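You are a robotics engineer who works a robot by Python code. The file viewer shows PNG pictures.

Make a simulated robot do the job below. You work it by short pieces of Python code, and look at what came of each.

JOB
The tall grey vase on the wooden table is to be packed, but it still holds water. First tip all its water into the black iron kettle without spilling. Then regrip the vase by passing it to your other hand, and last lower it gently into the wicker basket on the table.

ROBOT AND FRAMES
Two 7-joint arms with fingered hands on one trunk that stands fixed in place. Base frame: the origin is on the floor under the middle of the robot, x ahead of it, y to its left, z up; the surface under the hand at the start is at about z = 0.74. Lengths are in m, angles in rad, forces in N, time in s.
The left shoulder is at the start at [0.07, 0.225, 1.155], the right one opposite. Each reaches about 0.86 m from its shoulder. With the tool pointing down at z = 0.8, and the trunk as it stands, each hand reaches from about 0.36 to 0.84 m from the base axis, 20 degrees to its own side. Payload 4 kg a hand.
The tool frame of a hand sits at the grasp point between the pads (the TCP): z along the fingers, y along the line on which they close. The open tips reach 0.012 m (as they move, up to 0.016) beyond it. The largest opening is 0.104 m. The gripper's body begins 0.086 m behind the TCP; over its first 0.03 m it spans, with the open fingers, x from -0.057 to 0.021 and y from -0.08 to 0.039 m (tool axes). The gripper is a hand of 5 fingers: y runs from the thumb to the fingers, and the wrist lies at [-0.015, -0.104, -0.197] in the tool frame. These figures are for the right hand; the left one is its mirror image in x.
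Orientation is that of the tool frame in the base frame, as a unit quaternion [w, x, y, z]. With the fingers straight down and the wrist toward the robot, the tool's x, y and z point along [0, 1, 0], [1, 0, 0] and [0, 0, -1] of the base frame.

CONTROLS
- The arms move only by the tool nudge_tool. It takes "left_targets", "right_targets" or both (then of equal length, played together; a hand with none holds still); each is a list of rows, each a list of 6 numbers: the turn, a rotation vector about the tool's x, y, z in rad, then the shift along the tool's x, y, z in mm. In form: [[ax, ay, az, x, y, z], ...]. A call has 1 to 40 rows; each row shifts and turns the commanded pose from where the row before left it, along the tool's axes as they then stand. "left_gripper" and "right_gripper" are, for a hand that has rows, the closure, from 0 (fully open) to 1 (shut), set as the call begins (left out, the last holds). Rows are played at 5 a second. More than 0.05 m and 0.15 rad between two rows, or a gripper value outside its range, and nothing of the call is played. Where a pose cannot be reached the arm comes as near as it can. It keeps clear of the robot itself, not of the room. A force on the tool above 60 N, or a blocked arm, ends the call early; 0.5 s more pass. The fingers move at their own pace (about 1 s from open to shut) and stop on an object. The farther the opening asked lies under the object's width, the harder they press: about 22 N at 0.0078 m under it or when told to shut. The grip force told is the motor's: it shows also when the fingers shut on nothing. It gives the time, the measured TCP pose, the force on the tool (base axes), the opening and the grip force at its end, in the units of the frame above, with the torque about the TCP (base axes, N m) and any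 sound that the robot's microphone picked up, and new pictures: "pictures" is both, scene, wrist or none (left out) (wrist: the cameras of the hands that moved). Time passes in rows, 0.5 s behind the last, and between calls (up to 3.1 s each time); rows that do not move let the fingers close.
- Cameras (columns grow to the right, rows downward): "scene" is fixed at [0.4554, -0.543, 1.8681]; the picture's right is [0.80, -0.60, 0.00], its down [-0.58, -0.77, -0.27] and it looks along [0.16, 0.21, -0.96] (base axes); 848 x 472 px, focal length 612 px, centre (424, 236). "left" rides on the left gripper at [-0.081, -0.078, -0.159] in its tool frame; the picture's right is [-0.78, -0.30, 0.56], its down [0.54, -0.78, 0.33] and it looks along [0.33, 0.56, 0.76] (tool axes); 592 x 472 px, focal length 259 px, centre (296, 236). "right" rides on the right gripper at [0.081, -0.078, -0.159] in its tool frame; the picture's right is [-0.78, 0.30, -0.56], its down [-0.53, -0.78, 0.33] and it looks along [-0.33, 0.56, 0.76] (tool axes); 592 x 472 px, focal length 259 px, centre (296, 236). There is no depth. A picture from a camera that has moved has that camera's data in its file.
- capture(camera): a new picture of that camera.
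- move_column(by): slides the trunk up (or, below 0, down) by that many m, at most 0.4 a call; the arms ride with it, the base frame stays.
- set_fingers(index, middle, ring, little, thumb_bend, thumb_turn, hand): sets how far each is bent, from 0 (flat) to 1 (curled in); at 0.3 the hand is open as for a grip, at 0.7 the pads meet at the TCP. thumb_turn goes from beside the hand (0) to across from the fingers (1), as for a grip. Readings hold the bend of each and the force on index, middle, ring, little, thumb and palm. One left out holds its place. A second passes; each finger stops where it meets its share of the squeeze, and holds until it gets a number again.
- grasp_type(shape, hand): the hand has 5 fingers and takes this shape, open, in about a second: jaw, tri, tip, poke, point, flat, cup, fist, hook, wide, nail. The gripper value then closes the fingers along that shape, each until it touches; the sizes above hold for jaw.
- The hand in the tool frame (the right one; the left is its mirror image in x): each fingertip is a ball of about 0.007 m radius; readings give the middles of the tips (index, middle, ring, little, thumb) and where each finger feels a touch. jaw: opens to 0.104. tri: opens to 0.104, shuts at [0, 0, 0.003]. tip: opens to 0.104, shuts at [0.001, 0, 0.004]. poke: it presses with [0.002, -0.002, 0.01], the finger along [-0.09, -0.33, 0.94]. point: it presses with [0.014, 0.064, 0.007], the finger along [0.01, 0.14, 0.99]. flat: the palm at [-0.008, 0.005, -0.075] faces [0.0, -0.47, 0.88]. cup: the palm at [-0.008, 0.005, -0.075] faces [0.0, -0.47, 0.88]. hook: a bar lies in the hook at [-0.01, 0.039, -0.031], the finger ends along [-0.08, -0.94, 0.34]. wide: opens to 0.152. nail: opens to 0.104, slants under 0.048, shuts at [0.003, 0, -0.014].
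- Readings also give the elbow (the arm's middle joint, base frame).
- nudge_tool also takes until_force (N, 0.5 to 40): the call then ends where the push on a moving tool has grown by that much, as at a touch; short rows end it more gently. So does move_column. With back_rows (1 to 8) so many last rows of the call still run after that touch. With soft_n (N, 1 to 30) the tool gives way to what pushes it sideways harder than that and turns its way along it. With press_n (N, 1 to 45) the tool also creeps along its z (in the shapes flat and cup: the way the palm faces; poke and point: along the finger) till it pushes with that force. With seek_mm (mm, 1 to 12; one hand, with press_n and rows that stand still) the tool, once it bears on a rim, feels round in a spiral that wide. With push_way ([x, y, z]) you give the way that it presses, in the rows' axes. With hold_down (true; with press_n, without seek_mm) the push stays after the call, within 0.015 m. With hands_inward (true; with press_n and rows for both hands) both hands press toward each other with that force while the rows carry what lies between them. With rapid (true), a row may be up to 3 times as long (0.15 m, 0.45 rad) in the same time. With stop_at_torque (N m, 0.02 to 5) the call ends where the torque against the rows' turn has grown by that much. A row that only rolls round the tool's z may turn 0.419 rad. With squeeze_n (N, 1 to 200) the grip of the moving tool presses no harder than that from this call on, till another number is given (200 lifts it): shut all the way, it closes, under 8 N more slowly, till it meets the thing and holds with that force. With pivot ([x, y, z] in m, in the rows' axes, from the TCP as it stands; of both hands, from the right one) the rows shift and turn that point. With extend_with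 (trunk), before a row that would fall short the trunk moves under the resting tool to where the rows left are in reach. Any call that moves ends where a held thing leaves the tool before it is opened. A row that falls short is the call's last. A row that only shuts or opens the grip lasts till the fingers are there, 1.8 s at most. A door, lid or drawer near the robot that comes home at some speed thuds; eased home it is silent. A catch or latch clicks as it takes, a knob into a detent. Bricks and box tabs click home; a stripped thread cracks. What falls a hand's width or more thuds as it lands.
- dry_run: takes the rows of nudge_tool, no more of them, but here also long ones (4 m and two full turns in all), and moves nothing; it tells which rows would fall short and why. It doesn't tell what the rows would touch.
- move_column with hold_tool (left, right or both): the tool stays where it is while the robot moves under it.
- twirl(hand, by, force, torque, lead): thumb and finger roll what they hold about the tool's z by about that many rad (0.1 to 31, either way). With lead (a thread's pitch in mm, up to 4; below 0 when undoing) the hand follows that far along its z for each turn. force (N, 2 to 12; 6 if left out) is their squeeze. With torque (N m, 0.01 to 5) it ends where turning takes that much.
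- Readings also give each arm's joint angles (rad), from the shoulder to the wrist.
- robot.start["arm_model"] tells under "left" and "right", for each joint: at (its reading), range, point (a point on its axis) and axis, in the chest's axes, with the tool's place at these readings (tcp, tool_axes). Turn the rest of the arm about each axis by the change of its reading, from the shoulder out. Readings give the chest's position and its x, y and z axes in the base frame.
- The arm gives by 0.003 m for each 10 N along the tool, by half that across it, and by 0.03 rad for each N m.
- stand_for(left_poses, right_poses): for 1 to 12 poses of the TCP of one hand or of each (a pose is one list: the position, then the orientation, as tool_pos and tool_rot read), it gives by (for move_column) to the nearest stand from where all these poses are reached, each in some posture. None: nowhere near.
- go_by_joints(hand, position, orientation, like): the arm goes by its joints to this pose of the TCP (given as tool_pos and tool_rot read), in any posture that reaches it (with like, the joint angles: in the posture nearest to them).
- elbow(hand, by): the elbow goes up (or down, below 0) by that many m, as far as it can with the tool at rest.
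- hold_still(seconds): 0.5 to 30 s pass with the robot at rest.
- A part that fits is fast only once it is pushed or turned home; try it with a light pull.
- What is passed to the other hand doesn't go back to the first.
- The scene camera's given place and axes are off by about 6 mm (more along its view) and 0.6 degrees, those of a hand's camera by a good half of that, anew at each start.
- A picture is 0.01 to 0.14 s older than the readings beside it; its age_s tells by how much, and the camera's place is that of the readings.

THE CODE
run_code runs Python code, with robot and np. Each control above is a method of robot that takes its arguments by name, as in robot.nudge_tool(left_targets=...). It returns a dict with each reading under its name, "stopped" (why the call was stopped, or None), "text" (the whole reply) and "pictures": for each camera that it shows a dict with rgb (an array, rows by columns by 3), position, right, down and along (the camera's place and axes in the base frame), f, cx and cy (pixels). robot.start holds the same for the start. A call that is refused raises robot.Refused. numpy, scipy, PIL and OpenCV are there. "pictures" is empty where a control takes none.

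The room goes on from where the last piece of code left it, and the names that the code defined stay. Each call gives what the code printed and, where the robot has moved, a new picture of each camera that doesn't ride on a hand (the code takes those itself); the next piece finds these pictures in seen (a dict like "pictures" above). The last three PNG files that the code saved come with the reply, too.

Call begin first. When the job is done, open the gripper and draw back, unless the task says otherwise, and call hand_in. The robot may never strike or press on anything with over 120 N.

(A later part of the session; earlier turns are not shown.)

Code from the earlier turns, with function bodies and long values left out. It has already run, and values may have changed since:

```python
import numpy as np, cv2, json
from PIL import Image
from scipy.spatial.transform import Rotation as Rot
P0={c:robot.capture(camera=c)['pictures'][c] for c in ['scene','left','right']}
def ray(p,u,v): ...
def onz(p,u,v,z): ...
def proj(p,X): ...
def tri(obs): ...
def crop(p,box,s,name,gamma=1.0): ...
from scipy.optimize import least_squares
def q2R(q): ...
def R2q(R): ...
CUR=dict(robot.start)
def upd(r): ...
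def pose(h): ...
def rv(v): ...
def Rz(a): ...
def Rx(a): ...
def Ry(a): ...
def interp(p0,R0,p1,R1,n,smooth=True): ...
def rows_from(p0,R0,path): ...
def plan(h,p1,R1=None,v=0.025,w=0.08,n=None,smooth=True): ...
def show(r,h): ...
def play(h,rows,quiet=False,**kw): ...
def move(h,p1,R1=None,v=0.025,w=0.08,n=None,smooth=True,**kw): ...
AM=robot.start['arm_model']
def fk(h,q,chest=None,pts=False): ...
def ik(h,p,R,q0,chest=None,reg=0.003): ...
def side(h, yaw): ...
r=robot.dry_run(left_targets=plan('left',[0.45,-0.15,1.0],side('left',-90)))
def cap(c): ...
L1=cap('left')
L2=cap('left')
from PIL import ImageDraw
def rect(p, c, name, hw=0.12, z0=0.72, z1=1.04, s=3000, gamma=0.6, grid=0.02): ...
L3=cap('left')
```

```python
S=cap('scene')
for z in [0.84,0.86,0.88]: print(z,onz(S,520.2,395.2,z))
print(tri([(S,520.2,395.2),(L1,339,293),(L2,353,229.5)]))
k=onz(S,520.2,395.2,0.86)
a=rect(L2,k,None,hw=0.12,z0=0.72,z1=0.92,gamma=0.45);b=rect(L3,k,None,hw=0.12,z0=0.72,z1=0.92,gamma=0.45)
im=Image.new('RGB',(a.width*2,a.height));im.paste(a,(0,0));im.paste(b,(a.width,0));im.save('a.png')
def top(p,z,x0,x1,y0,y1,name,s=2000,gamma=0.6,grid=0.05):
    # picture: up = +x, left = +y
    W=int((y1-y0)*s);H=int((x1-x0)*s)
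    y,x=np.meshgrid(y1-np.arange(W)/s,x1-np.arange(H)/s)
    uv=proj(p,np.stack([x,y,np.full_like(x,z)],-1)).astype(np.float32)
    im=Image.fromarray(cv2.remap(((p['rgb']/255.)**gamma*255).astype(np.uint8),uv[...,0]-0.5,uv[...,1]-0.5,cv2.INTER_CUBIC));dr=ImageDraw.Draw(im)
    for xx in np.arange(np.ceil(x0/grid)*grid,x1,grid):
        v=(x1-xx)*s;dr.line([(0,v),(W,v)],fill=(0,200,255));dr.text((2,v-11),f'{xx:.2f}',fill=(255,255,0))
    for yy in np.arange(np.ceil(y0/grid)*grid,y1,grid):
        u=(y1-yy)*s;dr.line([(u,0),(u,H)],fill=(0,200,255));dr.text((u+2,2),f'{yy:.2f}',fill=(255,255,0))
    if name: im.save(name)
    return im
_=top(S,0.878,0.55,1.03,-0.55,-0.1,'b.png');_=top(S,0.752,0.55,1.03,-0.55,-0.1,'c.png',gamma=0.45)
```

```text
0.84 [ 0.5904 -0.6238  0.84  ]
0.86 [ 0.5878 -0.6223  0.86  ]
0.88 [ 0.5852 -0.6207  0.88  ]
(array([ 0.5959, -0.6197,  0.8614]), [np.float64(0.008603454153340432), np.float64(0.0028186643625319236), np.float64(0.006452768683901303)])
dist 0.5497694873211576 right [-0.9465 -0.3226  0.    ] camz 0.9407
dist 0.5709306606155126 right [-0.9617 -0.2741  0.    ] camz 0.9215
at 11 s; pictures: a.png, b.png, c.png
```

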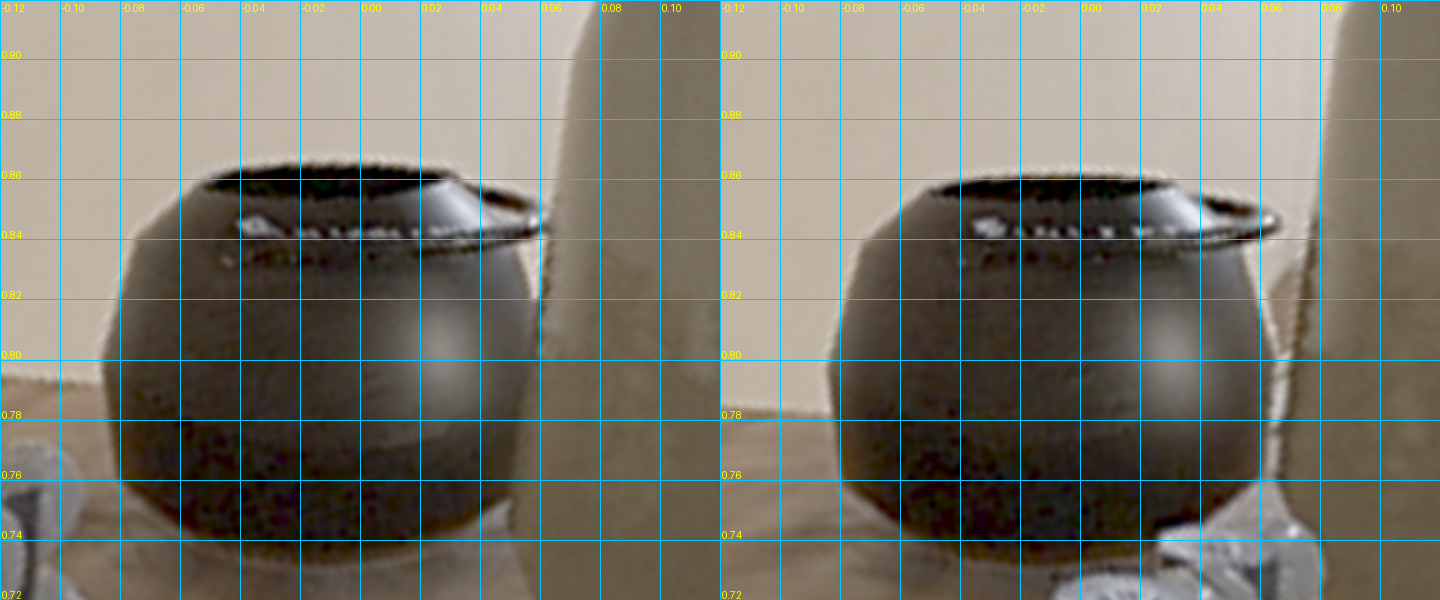

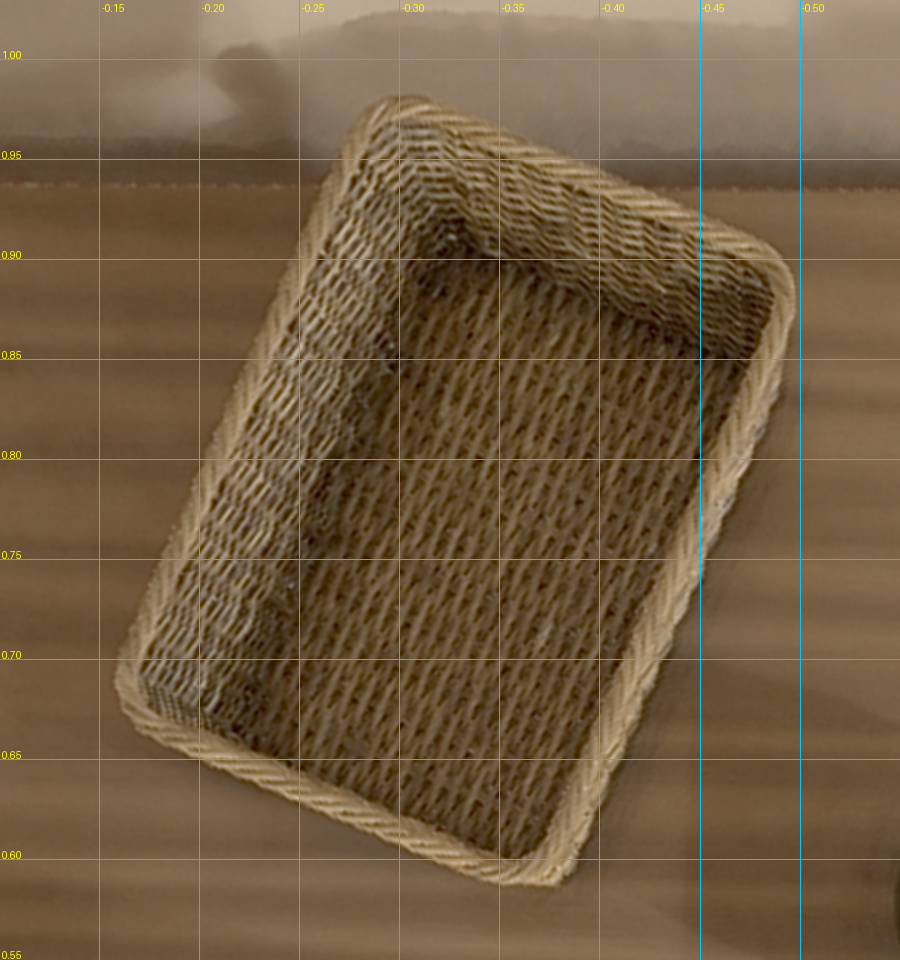

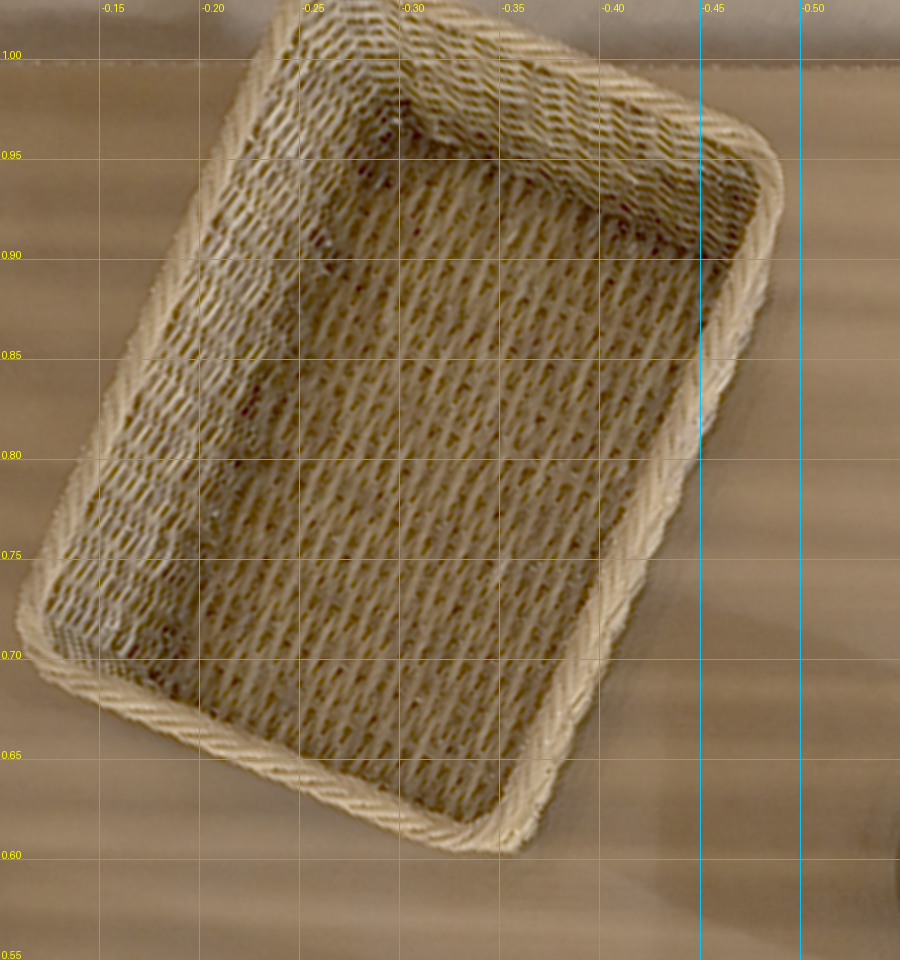

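```python
ZT=0.745
PROF=np.array([[0,0.041],[0.063,0.063],[0.17,0.049],[0.22,0.030],[0.252,0.0372]])
VC=np.array([0.432,-0.461]);KC=np.array([0.595,-0.621,0.86])
def margin(h,q):
    lo,hi=np.array(AM[h]['range']).T;return np.min(np.minimum(q-lo,hi-q))
def pourpose(psi,tilt,sgn,lip,hg=0.15,z0=-0.012):
    R=side('right',psi)@Rz(sgn*tilt)   # sgn +1: top goes to the fingers' side
    lt=np.array([0.252-hg,sgn*0.037,z0])
    return lip-R@lt,R
q0=np.array([0.0,0.5,0.0,1.8,0,0,0])
for psi in [-20,0,20]:
    R=side('right',psi);p=np.r_[VC,0.895]+R[:,2]*0.012
    for qi in [q0,CUR['right_joint angles']]:
        q,e1,e2=ik('right',p,R,qi);print('grasp',psi,q.round(2),round(e1,4),round(e2,3),fk('right',q,pts=True)[2][3])
qg=ik('right',np.r_[VC,0.895],side('right',0),CUR['right_joint angles'])[0]
for sgn in [-1,1]:
  for psi in [-60,-45,-30,-15,0,15,30,45]:
    q=qg.copy();out=[]
    for t in [0,20,40,60,80,100,115,130]:
        lip=KC+np.array([0,0,0.03+0.25*max(0,np.cos(np.radians(t)))**1.3])
        p,R=pourpose(psi,t,sgn,lip);q,e1,e2=ik('right',p,R,q);out.append((e1,e2,margin('right',q)))
    o=np.array(out);print(sgn,psi,'err',o[:,0].max().round(4),o[:,1].max().round(3),'margin',o[:,2].min().round(2),q.round(2),fk('right',q,pts=True)[2][[3,5]].round(2).tolist())
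for xy in [(0.72,-0.29),(0.735,-0.295),(0.745,-0.30)]:
  for psi in [-55,-65,-75]:
    R=side('left',psi);p=np.r_[xy,0.98]+R[:,2]*0.008
    q,e1,e2=ik('left',p,R,CUR['left_joint angles'],chest=np.array([0,0,1.0]));print('place',xy,psi,q.round(2),round(e1,4),round(e2,3))
```

```text
grasp -20 [-0.24 -0.17  0.37  2.07  1.82  0.61 -0.38] 0.0001 0.001 [ 0.0128 -0.1755  0.8328]
grasp -20 [-0.34  0.33  0.04  2.07  1.97  1.12 -0.16] 0.0001 0.001 [-0.0143 -0.3312  0.8534]
grasp 0 [-0.51  0.36  0.24  2.1   2.08  0.64 -0.11] 0.0001 0.001 [-0.0636 -0.3443  0.8772]
grasp 0 [-0.56  0.58  0.11  2.11  2.08  0.84  0.06] 0.0001 0.001 [-0.0581 -0.4073  0.911 ]
grasp 20 [-0.48  0.21  0.55  2.03  1.02 -0.14  0.97] 0.0 0.0 [-0.0633 -0.3051  0.8632]
grasp 20 [-0.11  1.53 -0.94  2.03  2.08  1.27  0.92] 0.0001 0.001 [ 0.0792 -0.5536  1.1246]
-1 -60 err 0.0001 0.001 margin 0.55 [-0.03  1.03 -0.13  1.48  1.73  0.88 -1.59] [[0.09, -0.51, 0.98], [0.39, -0.53, 0.91]]
-1 -45 err 0.0001 0.0 margin 0.73 [-0.04  1.18 -0.25  1.34  1.48  0.85 -1.07] [[0.09, -0.53, 1.03], [0.37, -0.58, 0.91]]
-1 -30 err 0.0001 0.0 margin 0.46 [ 0.17  1.24 -0.5   1.09  1.12  0.93 -0.52] [[0.11, -0.53, 1.04], [0.37, -0.64, 0.91]]
-1 -15 err 0.0018 0.01 margin 0.1 [ 0.59  1.15 -0.87  0.66  0.77  1.19 -0.01] [[0.16, -0.52, 1.04], [0.38, -0.7, 0.91]]
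-1 0 err 0.0255 0.137 margin 0.08 [ 0.91  0.96 -1.04  0.13  0.5   1.5   0.34] [[0.24, -0.48, 1.04], [0.4, -0.73, 0.93]]
-1 15 err 0.0488 0.266 margin 0.09 [ 0.91  0.89  0.4   0.13  2.13 -1.59 -2.6 ] [[0.24, -0.49, 1.04], [0.4, -0.73, 0.94]]
-1 30 err 0.0708 0.391 margin 0.09 [ 0.95  0.89  0.27  0.13  2.19 -1.66 -2.51] [[0.25, -0.48, 1.05], [0.41, -0.73, 0.95]]
-1 45 err 0.0911 0.508 margin 0.09 [ 0.98  0.88  0.21  0.13  2.18 -1.75 -2.43] [[0.25, -0.48, 1.06], [0.43, -0.72, 0.96]]
1 -60 err 0.0001 0.001 margin 0.0 [0.83 0.01 0.79 1.49 2.86 1.02 0.46] [[0.32, -0.24, 0.94], [0.5, -0.46, 1.07]]
1 -45 err 0.0001 0.001 margin 0.0 [ 1.28 -0.16  1.47  1.57  2.86  1.14 -0.45] [[0.39, -0.19, 1.06], [0.46, -0.49, 1.07]]
1 -30 err 0.0001 0.001 margin 0.0 [ 1.37 -0.07  1.59  1.57  2.86  1.43 -0.73] [[0.39, -0.22, 1.09], [0.43, -0.53, 1.07]]
1 -15 err 0.0001 0.001 margin 0.0 [ 1.36  0.06  1.59  1.49  2.86  1.71 -0.86] [[0.39, -0.26, 1.09], [0.42, -0.57, 1.07]]
1 0 err 0.007 0.112 margin 0.0 [ 1.77  0.31  2.05  1.33  2.19  1.67 -1.35] [[0.37, -0.34, 1.21], [0.41, -0.62, 1.07]]
1 15 err 0.0078 0.057 margin 0.0 [-1.15  1.71  0.84  1.17  2.86 -0.93  2.42] [[0.13, -0.55, 1.17], [0.41, -0.66, 1.09]]
1 30 err 0.0187 0.128 margin 0.0 [-1.15  1.77  0.81  1.02  2.86 -1.21  2.28] [[0.15, -0.55, 1.17], [0.42, -0.68, 1.1]]
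1 45 err 0.0323 0.209 margin 0.0 [-1.15  1.84  0.76  0.88  2.86 -1.45  2.12] [[0.17, -0.54, 1.18], [0.42, -0.7, 1.12]]
place (0.72, -0.29) -55 [ 1.38 -0.4  -1.31  0.72 -0.27 -0.75  3.  ] 0.0064 0.023
place (0.72, -0.29) -65 [ 1.29 -0.39 -1.06  0.7  -0.34 -0.51  2.79] 0.0001 0.001
place (0.72, -0.29) -75 [ 1.29 -0.35 -1.02  0.68 -0.06 -0.28  2.52] 0.0001 0.0
place (0.735, -0.295) -55 [ 1.41 -0.4  -1.33  0.66 -0.22 -0.69  3.  ] 0.0153 0.047
place (0.735, -0.295) -65 [ 1.41 -0.4  -1.3   0.58 -0.24 -0.46  3.  ] 0.0045 0.01
place (0.735, -0.295) -75 [ 1.4  -0.4  -1.19  0.48 -0.14 -0.18  2.81] 0.0008 0.002
place (0.745, -0.3) -55 [ 1.43 -0.4  -1.36  0.63 -0.18 -0.65  3.  ] 0.023 0.065
place (0.745, -0.3) -65 [ 1.43 -0.4  -1.34  0.55 -0.18 -0.43  3.  ] 0.0134 0.026
place (0.745, -0.3) -75 [ 1.46 -0.4  -1.36  0.44 -0.14 -0.17  3.  ] 0.0097 0.012
at 11 s; pictures: none, as the robot has not moved
```

```python
def seq(h,way,v=0.025,w=0.08):
    p0,R0=pose(h);p,R=p0,R0;path=[]
    for p1,R1 in way:
        p1=np.array(p1,float);a=np.linalg.norm(Rot.from_matrix(R.T@R1).as_rotvec())
        n=int(max(2,np.ceil(max(np.linalg.norm(p1-p)/v,a/w)*1.57)))
        path+=interp(p,R,p1,R1,n);p,R=p1,R1
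    return rows_from(p0,R0,path)
Rg=side('right',-5)
pre=np.r_[VC,0.895]-Rg[:,2]*0.11
rows=seq('right',[(pre+[0,0,0.22],Rg),(pre,Rg)],v=0.04,w=0.12);print(len(rows))
print(robot.dry_run(right_targets=rows)['text'])
```

```text
38
right hand would fall short: row 15, 16, 17, 18, 19, 20, 21, 22, 23 (row 15: joint 4 at its end (1 is at the shoulder); short by 0.004 m and 0.105 rad; another posture of the arm reaches the last pose; with extend_with the robot looks for a place from which the rows are in reach)
right fingertips at the last pose, as now bent (base frame): [[0.32, -0.508, 0.902], [0.321, -0.51, 0.885], [0.317, -0.509, 0.868], [0.298, -0.506, 0.853], [0.329, -0.392, 0.896]]
at 11 s; pictures: scene
```

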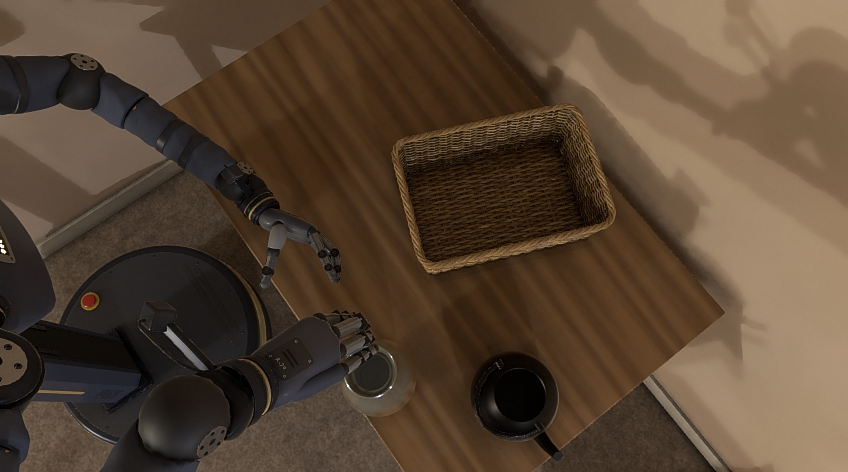

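```python
p0,R0=pose('right')
pre=np.r_[VC,0.895]-Rg[:,2]*0.11
for mid in [(0.31,-0.47,1.09),(0.31,-0.52,1.08)]:
    Rm=R0@rv(Rot.from_matrix(R0.T@Rg).as_rotvec()*0.25)
    rows=seq('right',[(mid,Rm),(pre,Rg)],v=0.04,w=0.12);print(len(rows))
    print(robot.dry_run(right_targets=rows)['text'])
    # clearance of the hand's box from the vase
    path=interp(p0,R0,np.array(mid),Rm,10)+interp(np.array(mid),Rm,pre,Rg,20)
    box=np.array([[x,y,z] for x in(-0.058,0,0.024) for y in np.linspace(-0.068,0.074,6) for z in(-0.129,-0.06,0.011)])
    def vclear(X):
        h=X[:,2]-ZT;r=np.interp(h,PROF[:,0],PROF[:,1]);d=np.linalg.norm(X[:,:2]-VC,axis=1)-r
        return np.hypot(np.maximum(d,0),np.maximum(h-0.252,0)).min()
    print(min(vclear(p+box@R.T) for p,R in path))
```

```text
30
right hand would fall short: row 22, 23, 24, 25, 26, 27, 28 (row 22: joint 2, 4, 7 at its end (1 is at the shoulder); short by 0.014 m and 0.105 rad; another posture of the arm reaches the last pose; with extend_with the robot looks for a place from which the rows are in reach)
right fingertips at the last pose, as now bent (base frame): [[0.32, -0.509, 0.902], [0.321, -0.51, 0.885], [0.317, -0.509, 0.868], [0.298, -0.506, 0.853], [0.329, -0.392, 0.896]]
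0.04042591363992677
30
every row is in reach
right fingertips at the last pose, as now bent (base frame): [[0.32, -0.509, 0.902], [0.321, -0.51, 0.885], [0.317, -0.509, 0.868], [0.298, -0.506, 0.853], [0.329, -0.392, 0.896]]
0.04042591363992677
at 11 s; pictures: scene
```

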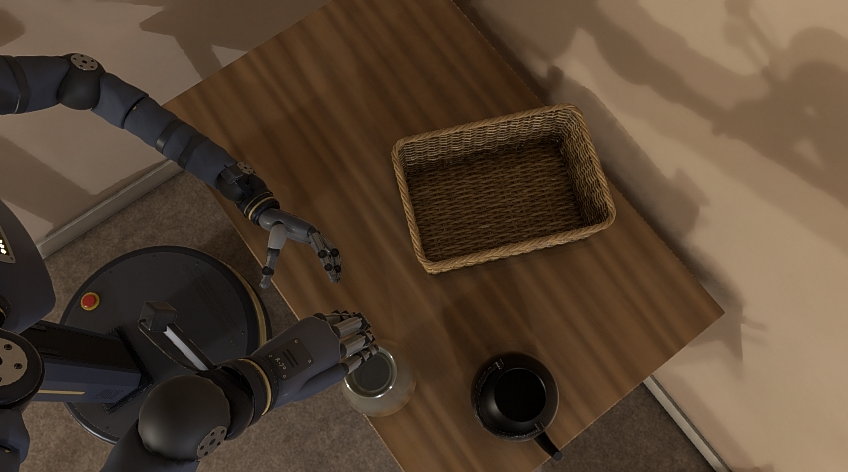

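```python
mid=np.array((0.31,-0.53,1.08))
move('right',mid,Rm)
S1=cap('scene');R1=cap('right')
rows=plan('right',pre,Rg,v=0.025,w=0.07);t=robot.dry_run(right_targets=rows)['text'];print(t)
if t.startswith('every'):
    play('right',rows)
    r=upd(robot.grasp_type(shape='wide',hand='right'));print(r['text'])
    S2=cap('scene');R2=cap('right');C2=dict(CUR)
    crop(R2,(0,0,592,472),2,'b.png',0.7);crop(S2,(200,200,600,472),3.5,'a.png',0.6)
```

```text
t 13.7 stopped None | tool_pos=[0.3104, -0.5302, 1.0802] tool_rot=[0.008, 0.792, 0.571, 0.216] contact_force=[0.4, 0.8, 0.2] wrist_torque=[0.02, 0.03, 0.0] opening=0.1036 grip_force=0.0 finger forces=[0.1, 0.0, 0.0, 0.0, 0.1, 0.1] joint angles=[1.34, 2.403, -1.267, 2.14, 2.066, -0.663, 0.079] elbow=[-0.1526, -0.4583, 1.2128]
every row is in reach
right fingertips at the last pose, as now bent (base frame): [[0.319, -0.509, 0.902], [0.32, -0.511, 0.885], [0.316, -0.51, 0.868], [0.297, -0.507, 0.853], [0.329, -0.393, 0.895]]
t 21.4 stopped None | tool_pos=[0.3219, -0.4521, 0.8954] tool_rot=[0.034, 0.709, -0.029, 0.704] contact_force=[0.1, 0.8, 0.1] wrist_torque=[-0.03, -0.01, 0.02] opening=0.1037 grip_force=0.0 finger forces=[0.1, 0.0, 0.1, 0.0, 0.1, 0.0] joint angles=[0.565, 1.438, -1.927, 2.293, 2.269, 2.005, 0.796] elbow=[0.0975, -0.5488, 1.0948]
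t: 22.3
left_tool_pos: [0.4178, -0.2499, 0.8412]
left_tool_rot: [-0.352, -0.611, -0.353, 0.615]
left_contact_force: [0.4, -0.5, -0.7]
left_wrist_torque: [0.01, -0.01, 0.02]
left_opening: 0.1041
left_grip_force: 0.1
left_shape: jaw
left_bend: [0.3, 0.3, 0.3, 0.3, 0.3, 0.97]
left_finger forces: [0.0, 0.0, 0.0, 0.1, 0.1, 0.1]
left_fingertips: [[-0.006, 0.0581, 0.0035], [0.0112, 0.0588, 0.0031], [0.0287, 0.0602, 0.0002], [0.0431, 0.0573, -0.0193], [-0.0002, -0.0588, 0.0026]]
left_joint angles: [0.808, 0.113, -1.543, 1.223, 0.15, 0.379, 2.25]
left_elbow: [0.3088, 0.2436, 0.9268]
right_tool_pos: [0.322, -0.4521, 0.8953]
right_tool_rot: [0.034, 0.709, -0.029, 0.704]
right_contact_force: [-0.4, -1.0, -1.5]
right_wrist_torque: [0.0, 0.0, -0.01]
right_opening: 0.1504
right_grip_force: 0.1
right_shape: wide
right_bend: [0.14, 0.16, 0.14, 0.05, 0.0, 1.0]
right_finger forces: [0.0, 0.1, 0.1, 0.0, 0.1, 0.1]
right_fingertips: [[0.0062, 0.0821, -0.0147], [-0.0113, 0.0816, -0.0118], [-0.0278, 0.0822, -0.0161], [-0.0439, 0.0743, -0.0338], [-0.0001, -0.0837, -0.0137]]
right_joint angles: [0.567, 1.438, -1.929, 2.293, 2.269, 2.005, 0.796]
right_elbow: [0.0985, -0.5508, 1.1002]
trunk travel left (down, up): [-0.65, 0.29]
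chest position: [0.0008, 0.0002, 1.1545]
chest axes: [[1.0, 0.0, -0.0001], [0.0, 1.0, 0.0002], [0.0001, -0.0002, 1.0]]
at 22 s; pictures: scene, b.png, a.png
```

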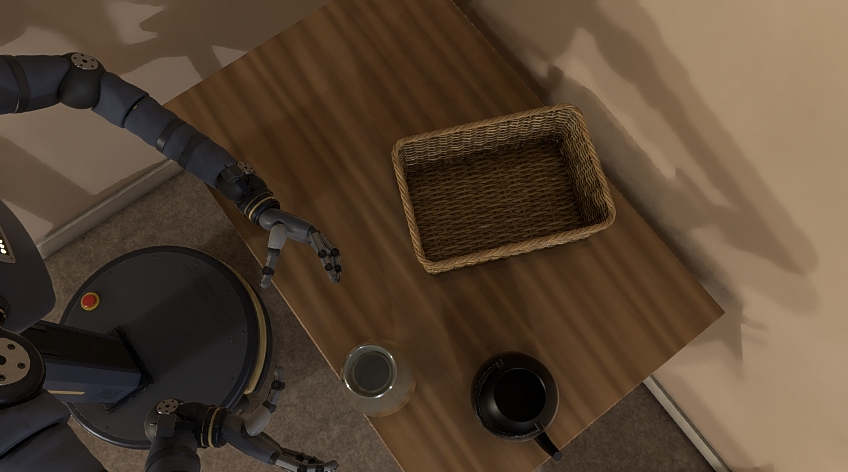

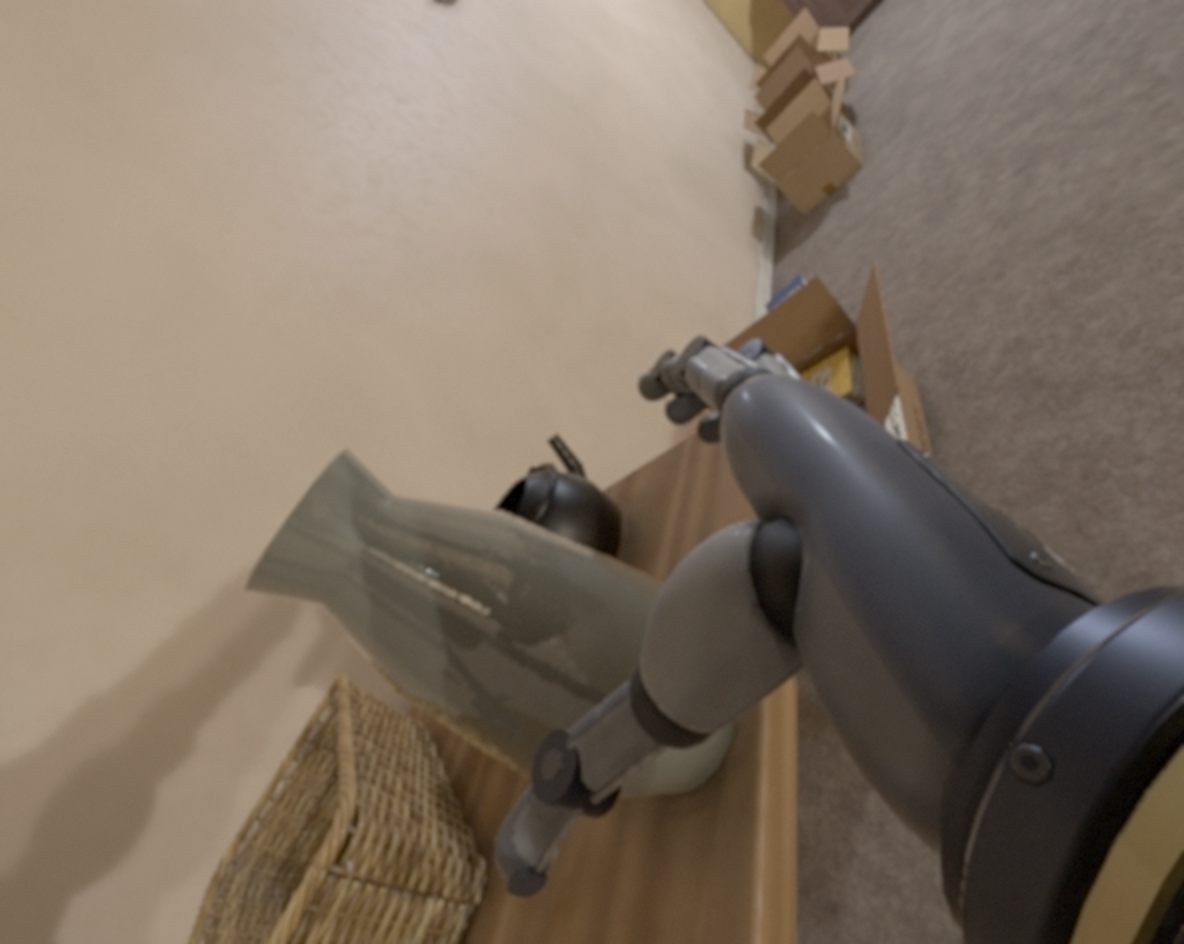

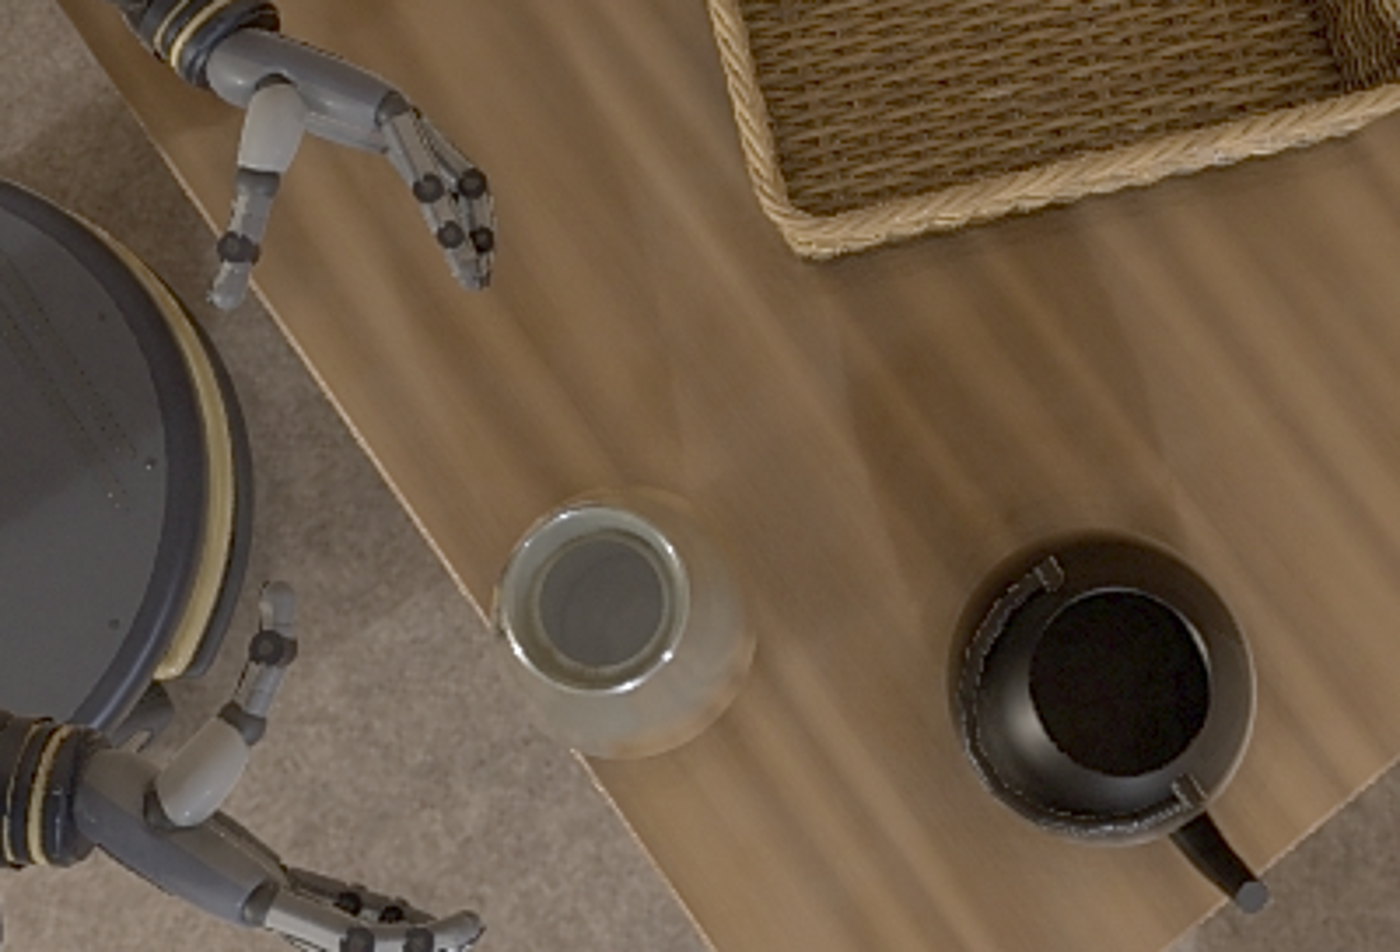

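```python
r=upd(robot.elbow(hand='right',by=-0.2));show(r,'right');print(r['text'][:300])
def tips(h,C=None):
    C=C or CUR
    return np.array(C[h+'_tool_pos'])+np.array(C[h+'_fingertips'])@q2R(C[h+'_tool_rot']).T
def overlay(p,pts,box,s,name,gamma=0.6,lines=[]):
    im=crop(p,box,s,'tmp.jpg',gamma);dr=ImageDraw.Draw(im)
    for X in pts:
        u,v=(proj(p,X)-box[:2])*s;dr.ellipse([u-3,v-3,u+3,v+3],fill=(255,0,0))
    for Ln in lines:
        uv=(proj(p,Ln)-box[:2])*s;dr.line([tuple(x) for x in uv],fill=(0,255,0),width=1)
    if name: im.save(name)
    return im
def circ(c,r,ax=(0,0,1)):
    ax=np.array(ax,float);u=np.cross(ax,[0.3,0.5,0.81]);u/=np.linalg.norm(u);w=np.cross(ax,u);t=np.linspace(0,2*np.pi,50)[:,None]
    return np.array(c)+r*(np.cos(t)*u+np.sin(t)*w)
S2=cap('scene');R2=cap('right');L4=cap('left');C2=dict(CUR)
_=overlay(S2,np.r_[tips('left'),tips('right')],(230,220,430,472),4.5,'a.png')
_=rect(R2,VC,'b.png')
_=overlay(L4,tips('right'),(250,100,592,400),3.5,'c.png')
```

```text
t 25.7 stopped None | tool_pos=[0.3223, -0.4519, 0.8951] tool_rot=[0.033, 0.709, -0.028, 0.704] contact_force=[-0.1, -1.1, -0.7] wrist_torque=[0.0, -0.05, 0.0] opening=0.1516 grip_force=0.0 finger forces=[0.0, 0.0, 0.0, 0.1, 0.0, 0.1] joint angles=[-1.007, 0.78, 0.04, 2.297, 1.897, 1.255, 0.389] elbow=[-0.1186, -0.4596, 1.0132]
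t: 25.7
left_tool_pos: [0.4188, -0.249, 0.8413]
left_tool_rot: [-0.352, -0.611, -0.353, 0.615]
left_contact_force: [-0.2, -0.3, 0.2]
left_wrist_torque: [0.04, -0.02, 0.01]
left_opening: 0.1041
left_grip_force: 0.0
left_shape: jaw
left_bend: [0.3, 0.3, 0.3, 0.3, 0.3, 0.97]
left_finger forces: [0.0, 0
dist 0.2785348990701165 right [-0.3633 -0.9317  0.    ] camz 0.977
at 26 s; pictures: scene, a.png, b.png, c.png
```

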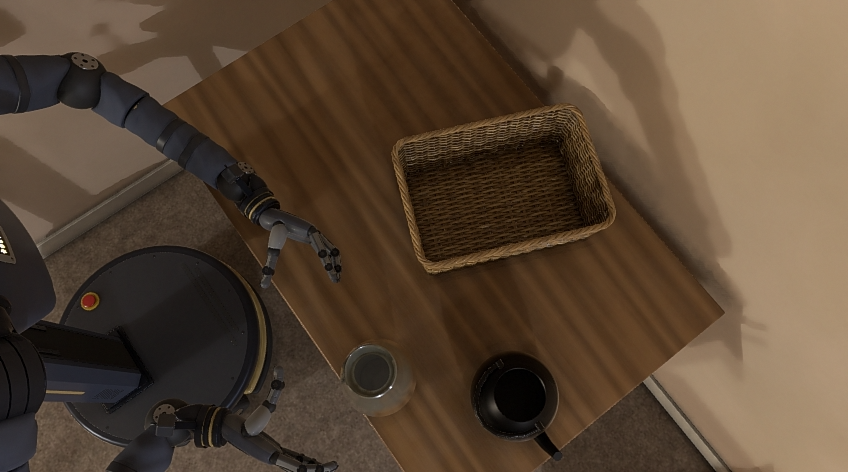

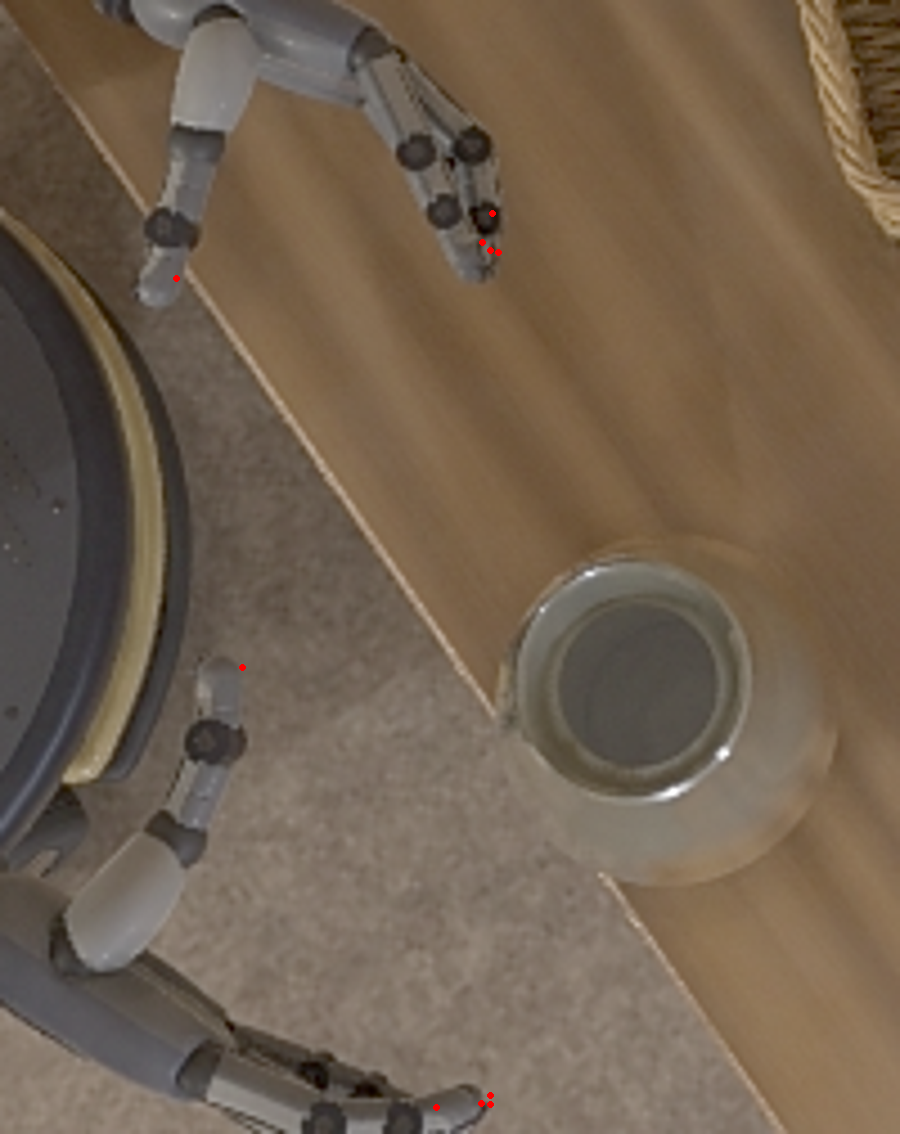

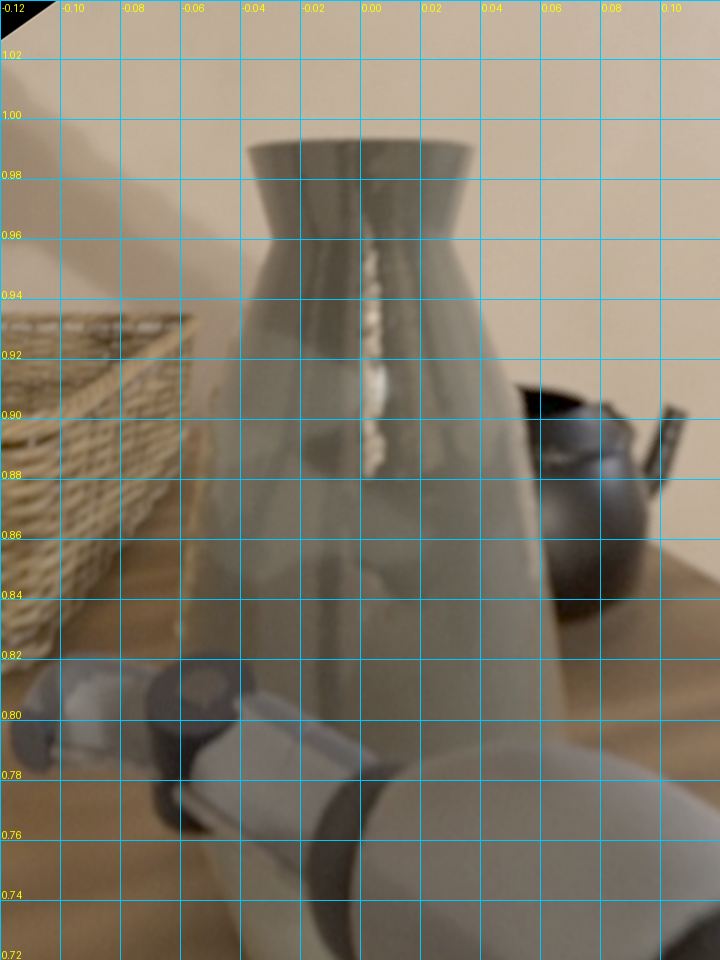

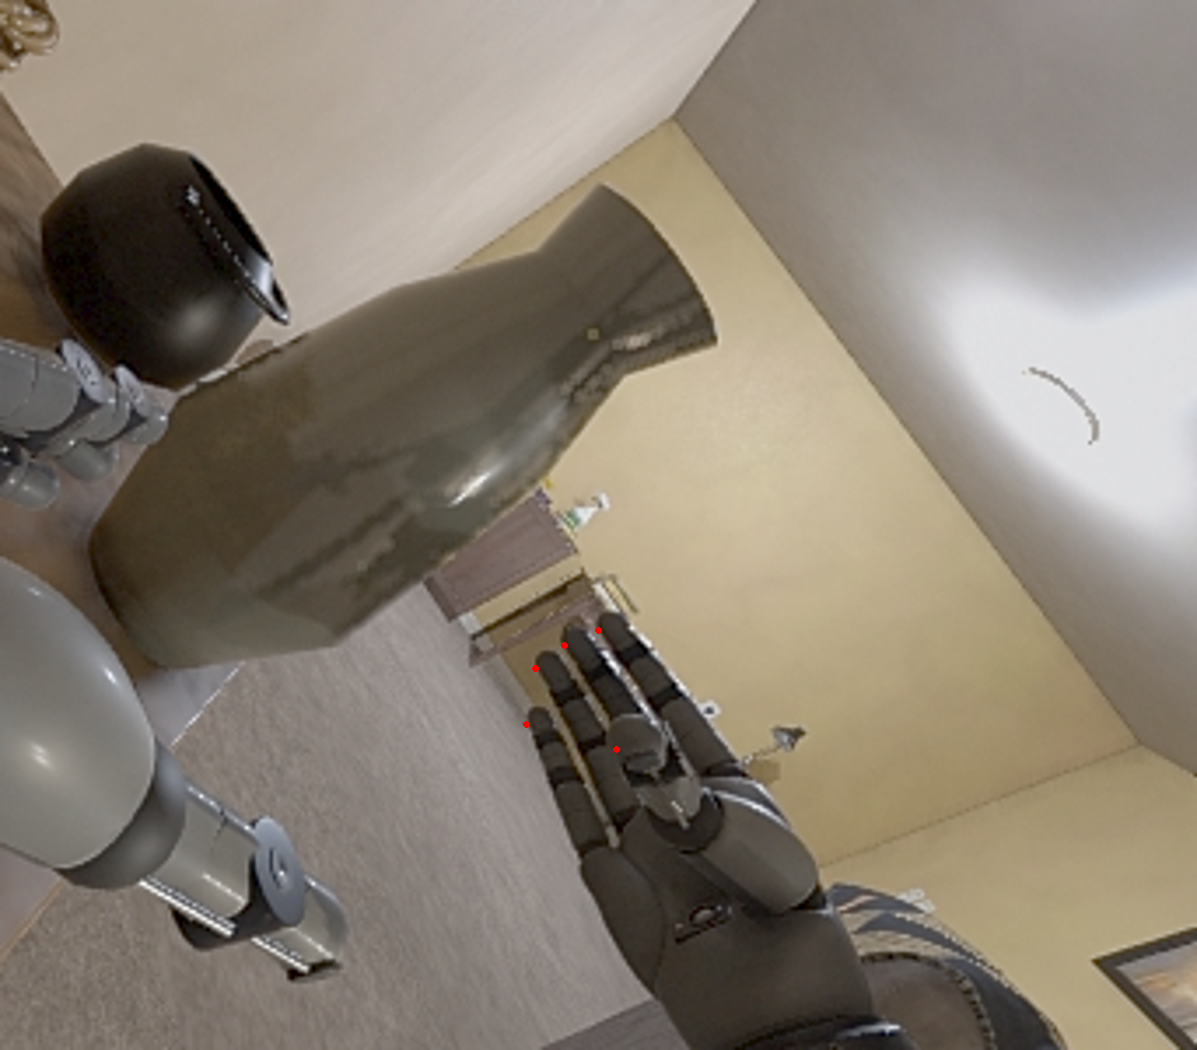

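```python
def corr(p,x):
    B=np.stack([p['right'],p['down'],p['along']],1);B2=B@rv(x[:3])
    q=dict(p);q['position']=p['position']+B@x[3:6];q['right'],q['down'],q['along']=B2.T;return q
tl,tr=tips('left',C2),tips('right',C2)
known=[('s',S2,tl[4],(264.9,284),1),('s',S2,tr[4],(278.9,370.7),1),('s',S2,tr[0],(334,465.6),1),('s',S2,tl[0],(333.5,276.5),0.5)]
for i,(u,v) in enumerate([(613,627),(577,637),(548,663),(539,718),(637,740)]): known.append(('l',L4,tr[i],(250+u/3.5,100+v/3.5),1))
known+=[('l',L4,tl[0],(250+145/3.5,100+420/3.5),0.5),('l',L4,tl[4],(250+313/3.5,100+932/3.5),0.3),('r',R2,tr[0],(327,193),0.5),('r',R2,tr[4],(261.5,429),0.3)]
def back(p,c,a,z):
    c=np.array([c[0],c[1],0.]);d=c-p['position'];d[2]=0;d/=np.linalg.norm(d);rt=np.array([d[1],-d[0],0]);return tuple(proj(p,c+a*rt+[0,0,z]))
free={'vm':[('s',S2,(230+634/4.5,220+681/4.5)),('r',P0['right'],(160+558/5,220+394/5)),('r',R2,back(R2,VC,0.0003,0.9905)),('l',L3,back(L3,(0.425,-0.461),-0.0075,0.996)),('l',L2,back(L2,(0.425,-0.461),-0.0087,0.997))],
'km':[('s',S2,(520.2,395.2)),('l',L2,back(L2,k,-0.0105,0.8595)),('l',L3,back(L3,k,-0.009,0.857)),('l',L1,(339,293))],
'tfr':[('s',S2,(724.5,312.5)),('l',P0['left'],(570,7.5))],'tnl':[('s',S2,(155,109)),('l',P0['left'],(322,467))],
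'spout':[('s',S2,(557.6,456)),('r',R2,(277,219))]}
names=list(free);X0=np.concatenate([tri([(p,*uv) for _,p,uv in free[n]])[0] for n in names])
ix={'s':0,'l':6,'r':12}
def res(x):
    o=[]
    for c,p,X,uv,w in known:o+=list(w*(proj(corr(p,x[ix[c]:ix[c]+6]),X)-uv))
    for j,n in enumerate(names):
        for c,p,uv in free[n]:o+=list(proj(corr(p,x[ix[c]:ix[c]+6]),x[18+3*j:21+3*j])-uv)
    o+=list(x[:18]/np.array([.01]*3+[.006]*3+([.006]*3+[.003]*3)*2))
    return np.array(o)
s=least_squares(res,np.r_[np.zeros(18),X0]);print(res(s.x).round(1));print(s.x[:18].reshape(3,6))
for j,n in enumerate(names):print(n,s.x[18+3*j:21+3*j])
CAL={'scene':s.x[0:6],'left':s.x[6:12],'right':s.x[12:18]}
def capc(c): return corr(cap(c),CAL[c])
```

```text
[ 0.2  0.   0.6 -0.5 -1.8  1.2 -0.3 -0.2 -0.5 -1.3  0.   0.1 -0.  -0.5  0.1 -0.2 -0.4 -0.2 -0.2  0.2 -0.3 -0.2 -0.   0.7 -0.1 -0.2  0.6 -0.3  0.3 -0.6 -0.1
  0.1 -0.3  0.   0.5  1.1  0.3 -0.4  0.2  0.4 -0.1 -0.4  0.2  0.8  0.2 -0.5  0.5  0.4  0.2  0.2 -0.3  0.2 -0.   0.1 -0.1  0.1  0.1  0.8 -0.3 -0.1 -0.6 -1.1
 -0.2 -0.2  1.8 -1.3  0.5  0.3  0.4  0.   0.  -0.1 -0.3  0.6]
[[ 0.001   0.0083 -0.003  -0.0008 -0.0036 -0.0065]
 [-0.001  -0.0014  0.0106 -0.004   0.0014  0.0008]
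 [ 0.0021  0.      0.0003 -0.0003 -0.0008  0.0017]]
vm [ 0.4316 -0.4627  0.9909]
km [ 0.599  -0.6259  0.8524]
tfr [ 1.0179 -0.7497  0.7357]
tnl [0.3765 0.2448 0.7443]
spout [ 0.5882 -0.7364  0.8387]
at 26 s; pictures: none, as the robot has not moved
```

```python
ZT=0.74;VC=np.array([0.432,-0.4627]);KC=np.array([0.598,-0.625,0.853])
ZG=0.888
Rg=side('right',-5)
g=np.r_[VC,ZG]
move('right',g-Rg[:,2]*0.06,Rg,v=0.012)
move('right',g-Rg[:,2]*0.012,Rg,v=0.008,until_force=1.5)
S3=capc('scene');R3=capc('right');L5=capc('left')
p,R=pose('right')
_=overlay(S3,tips('right'),(290,310,450,472),6,'a.png',lines=[circ(p-R[:,2]*0.015,0.053),circ(np.r_[VC,ZG],0.052)])
crop(R3,(0,0,592,472),2,'b.png',0.7);crop(L5,(250,100,592,400),3.5,'c.png',0.6)
```

```text
t 27.5 stopped None | tool_pos=[0.3711, -0.4558, 0.8878] tool_rot=[0.03, 0.706, -0.031, 0.707] contact_force=[1.0, 0.4, 0.5] wrist_torque=[-0.02, -0.02, 0.01] opening=0.1516 grip_force=0.1 finger forces=[0.1, 0.0, 0.1, 0.1, 0.1, 0.0] joint angles=[-0.791, 0.782, -0.016, 2.215, 1.993, 1.213, 0.298] elbow=[-0.0841, -0.4583, 0.9741]
t 30.3 stopped None | tool_pos=[0.4211, -0.4631, 0.8885] tool_rot=[0.03, 0.706, -0.031, 0.707] contact_force=[0.3, -0.2, -0.2] wrist_torque=[0.01, -0.04, -0.01] opening=0.1516 grip_force=0.0 finger forces=[0.1, 0.1, 0.0, 0.0, 0.0, 0.0] joint angles=[-0.593, 0.791, -0.063, 2.131, 2.087, 1.178, 0.213] elbow=[-0.0433, -0.4593, 0.9499]
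at 30 s; pictures: scene, a.png, b.png, c.png
```

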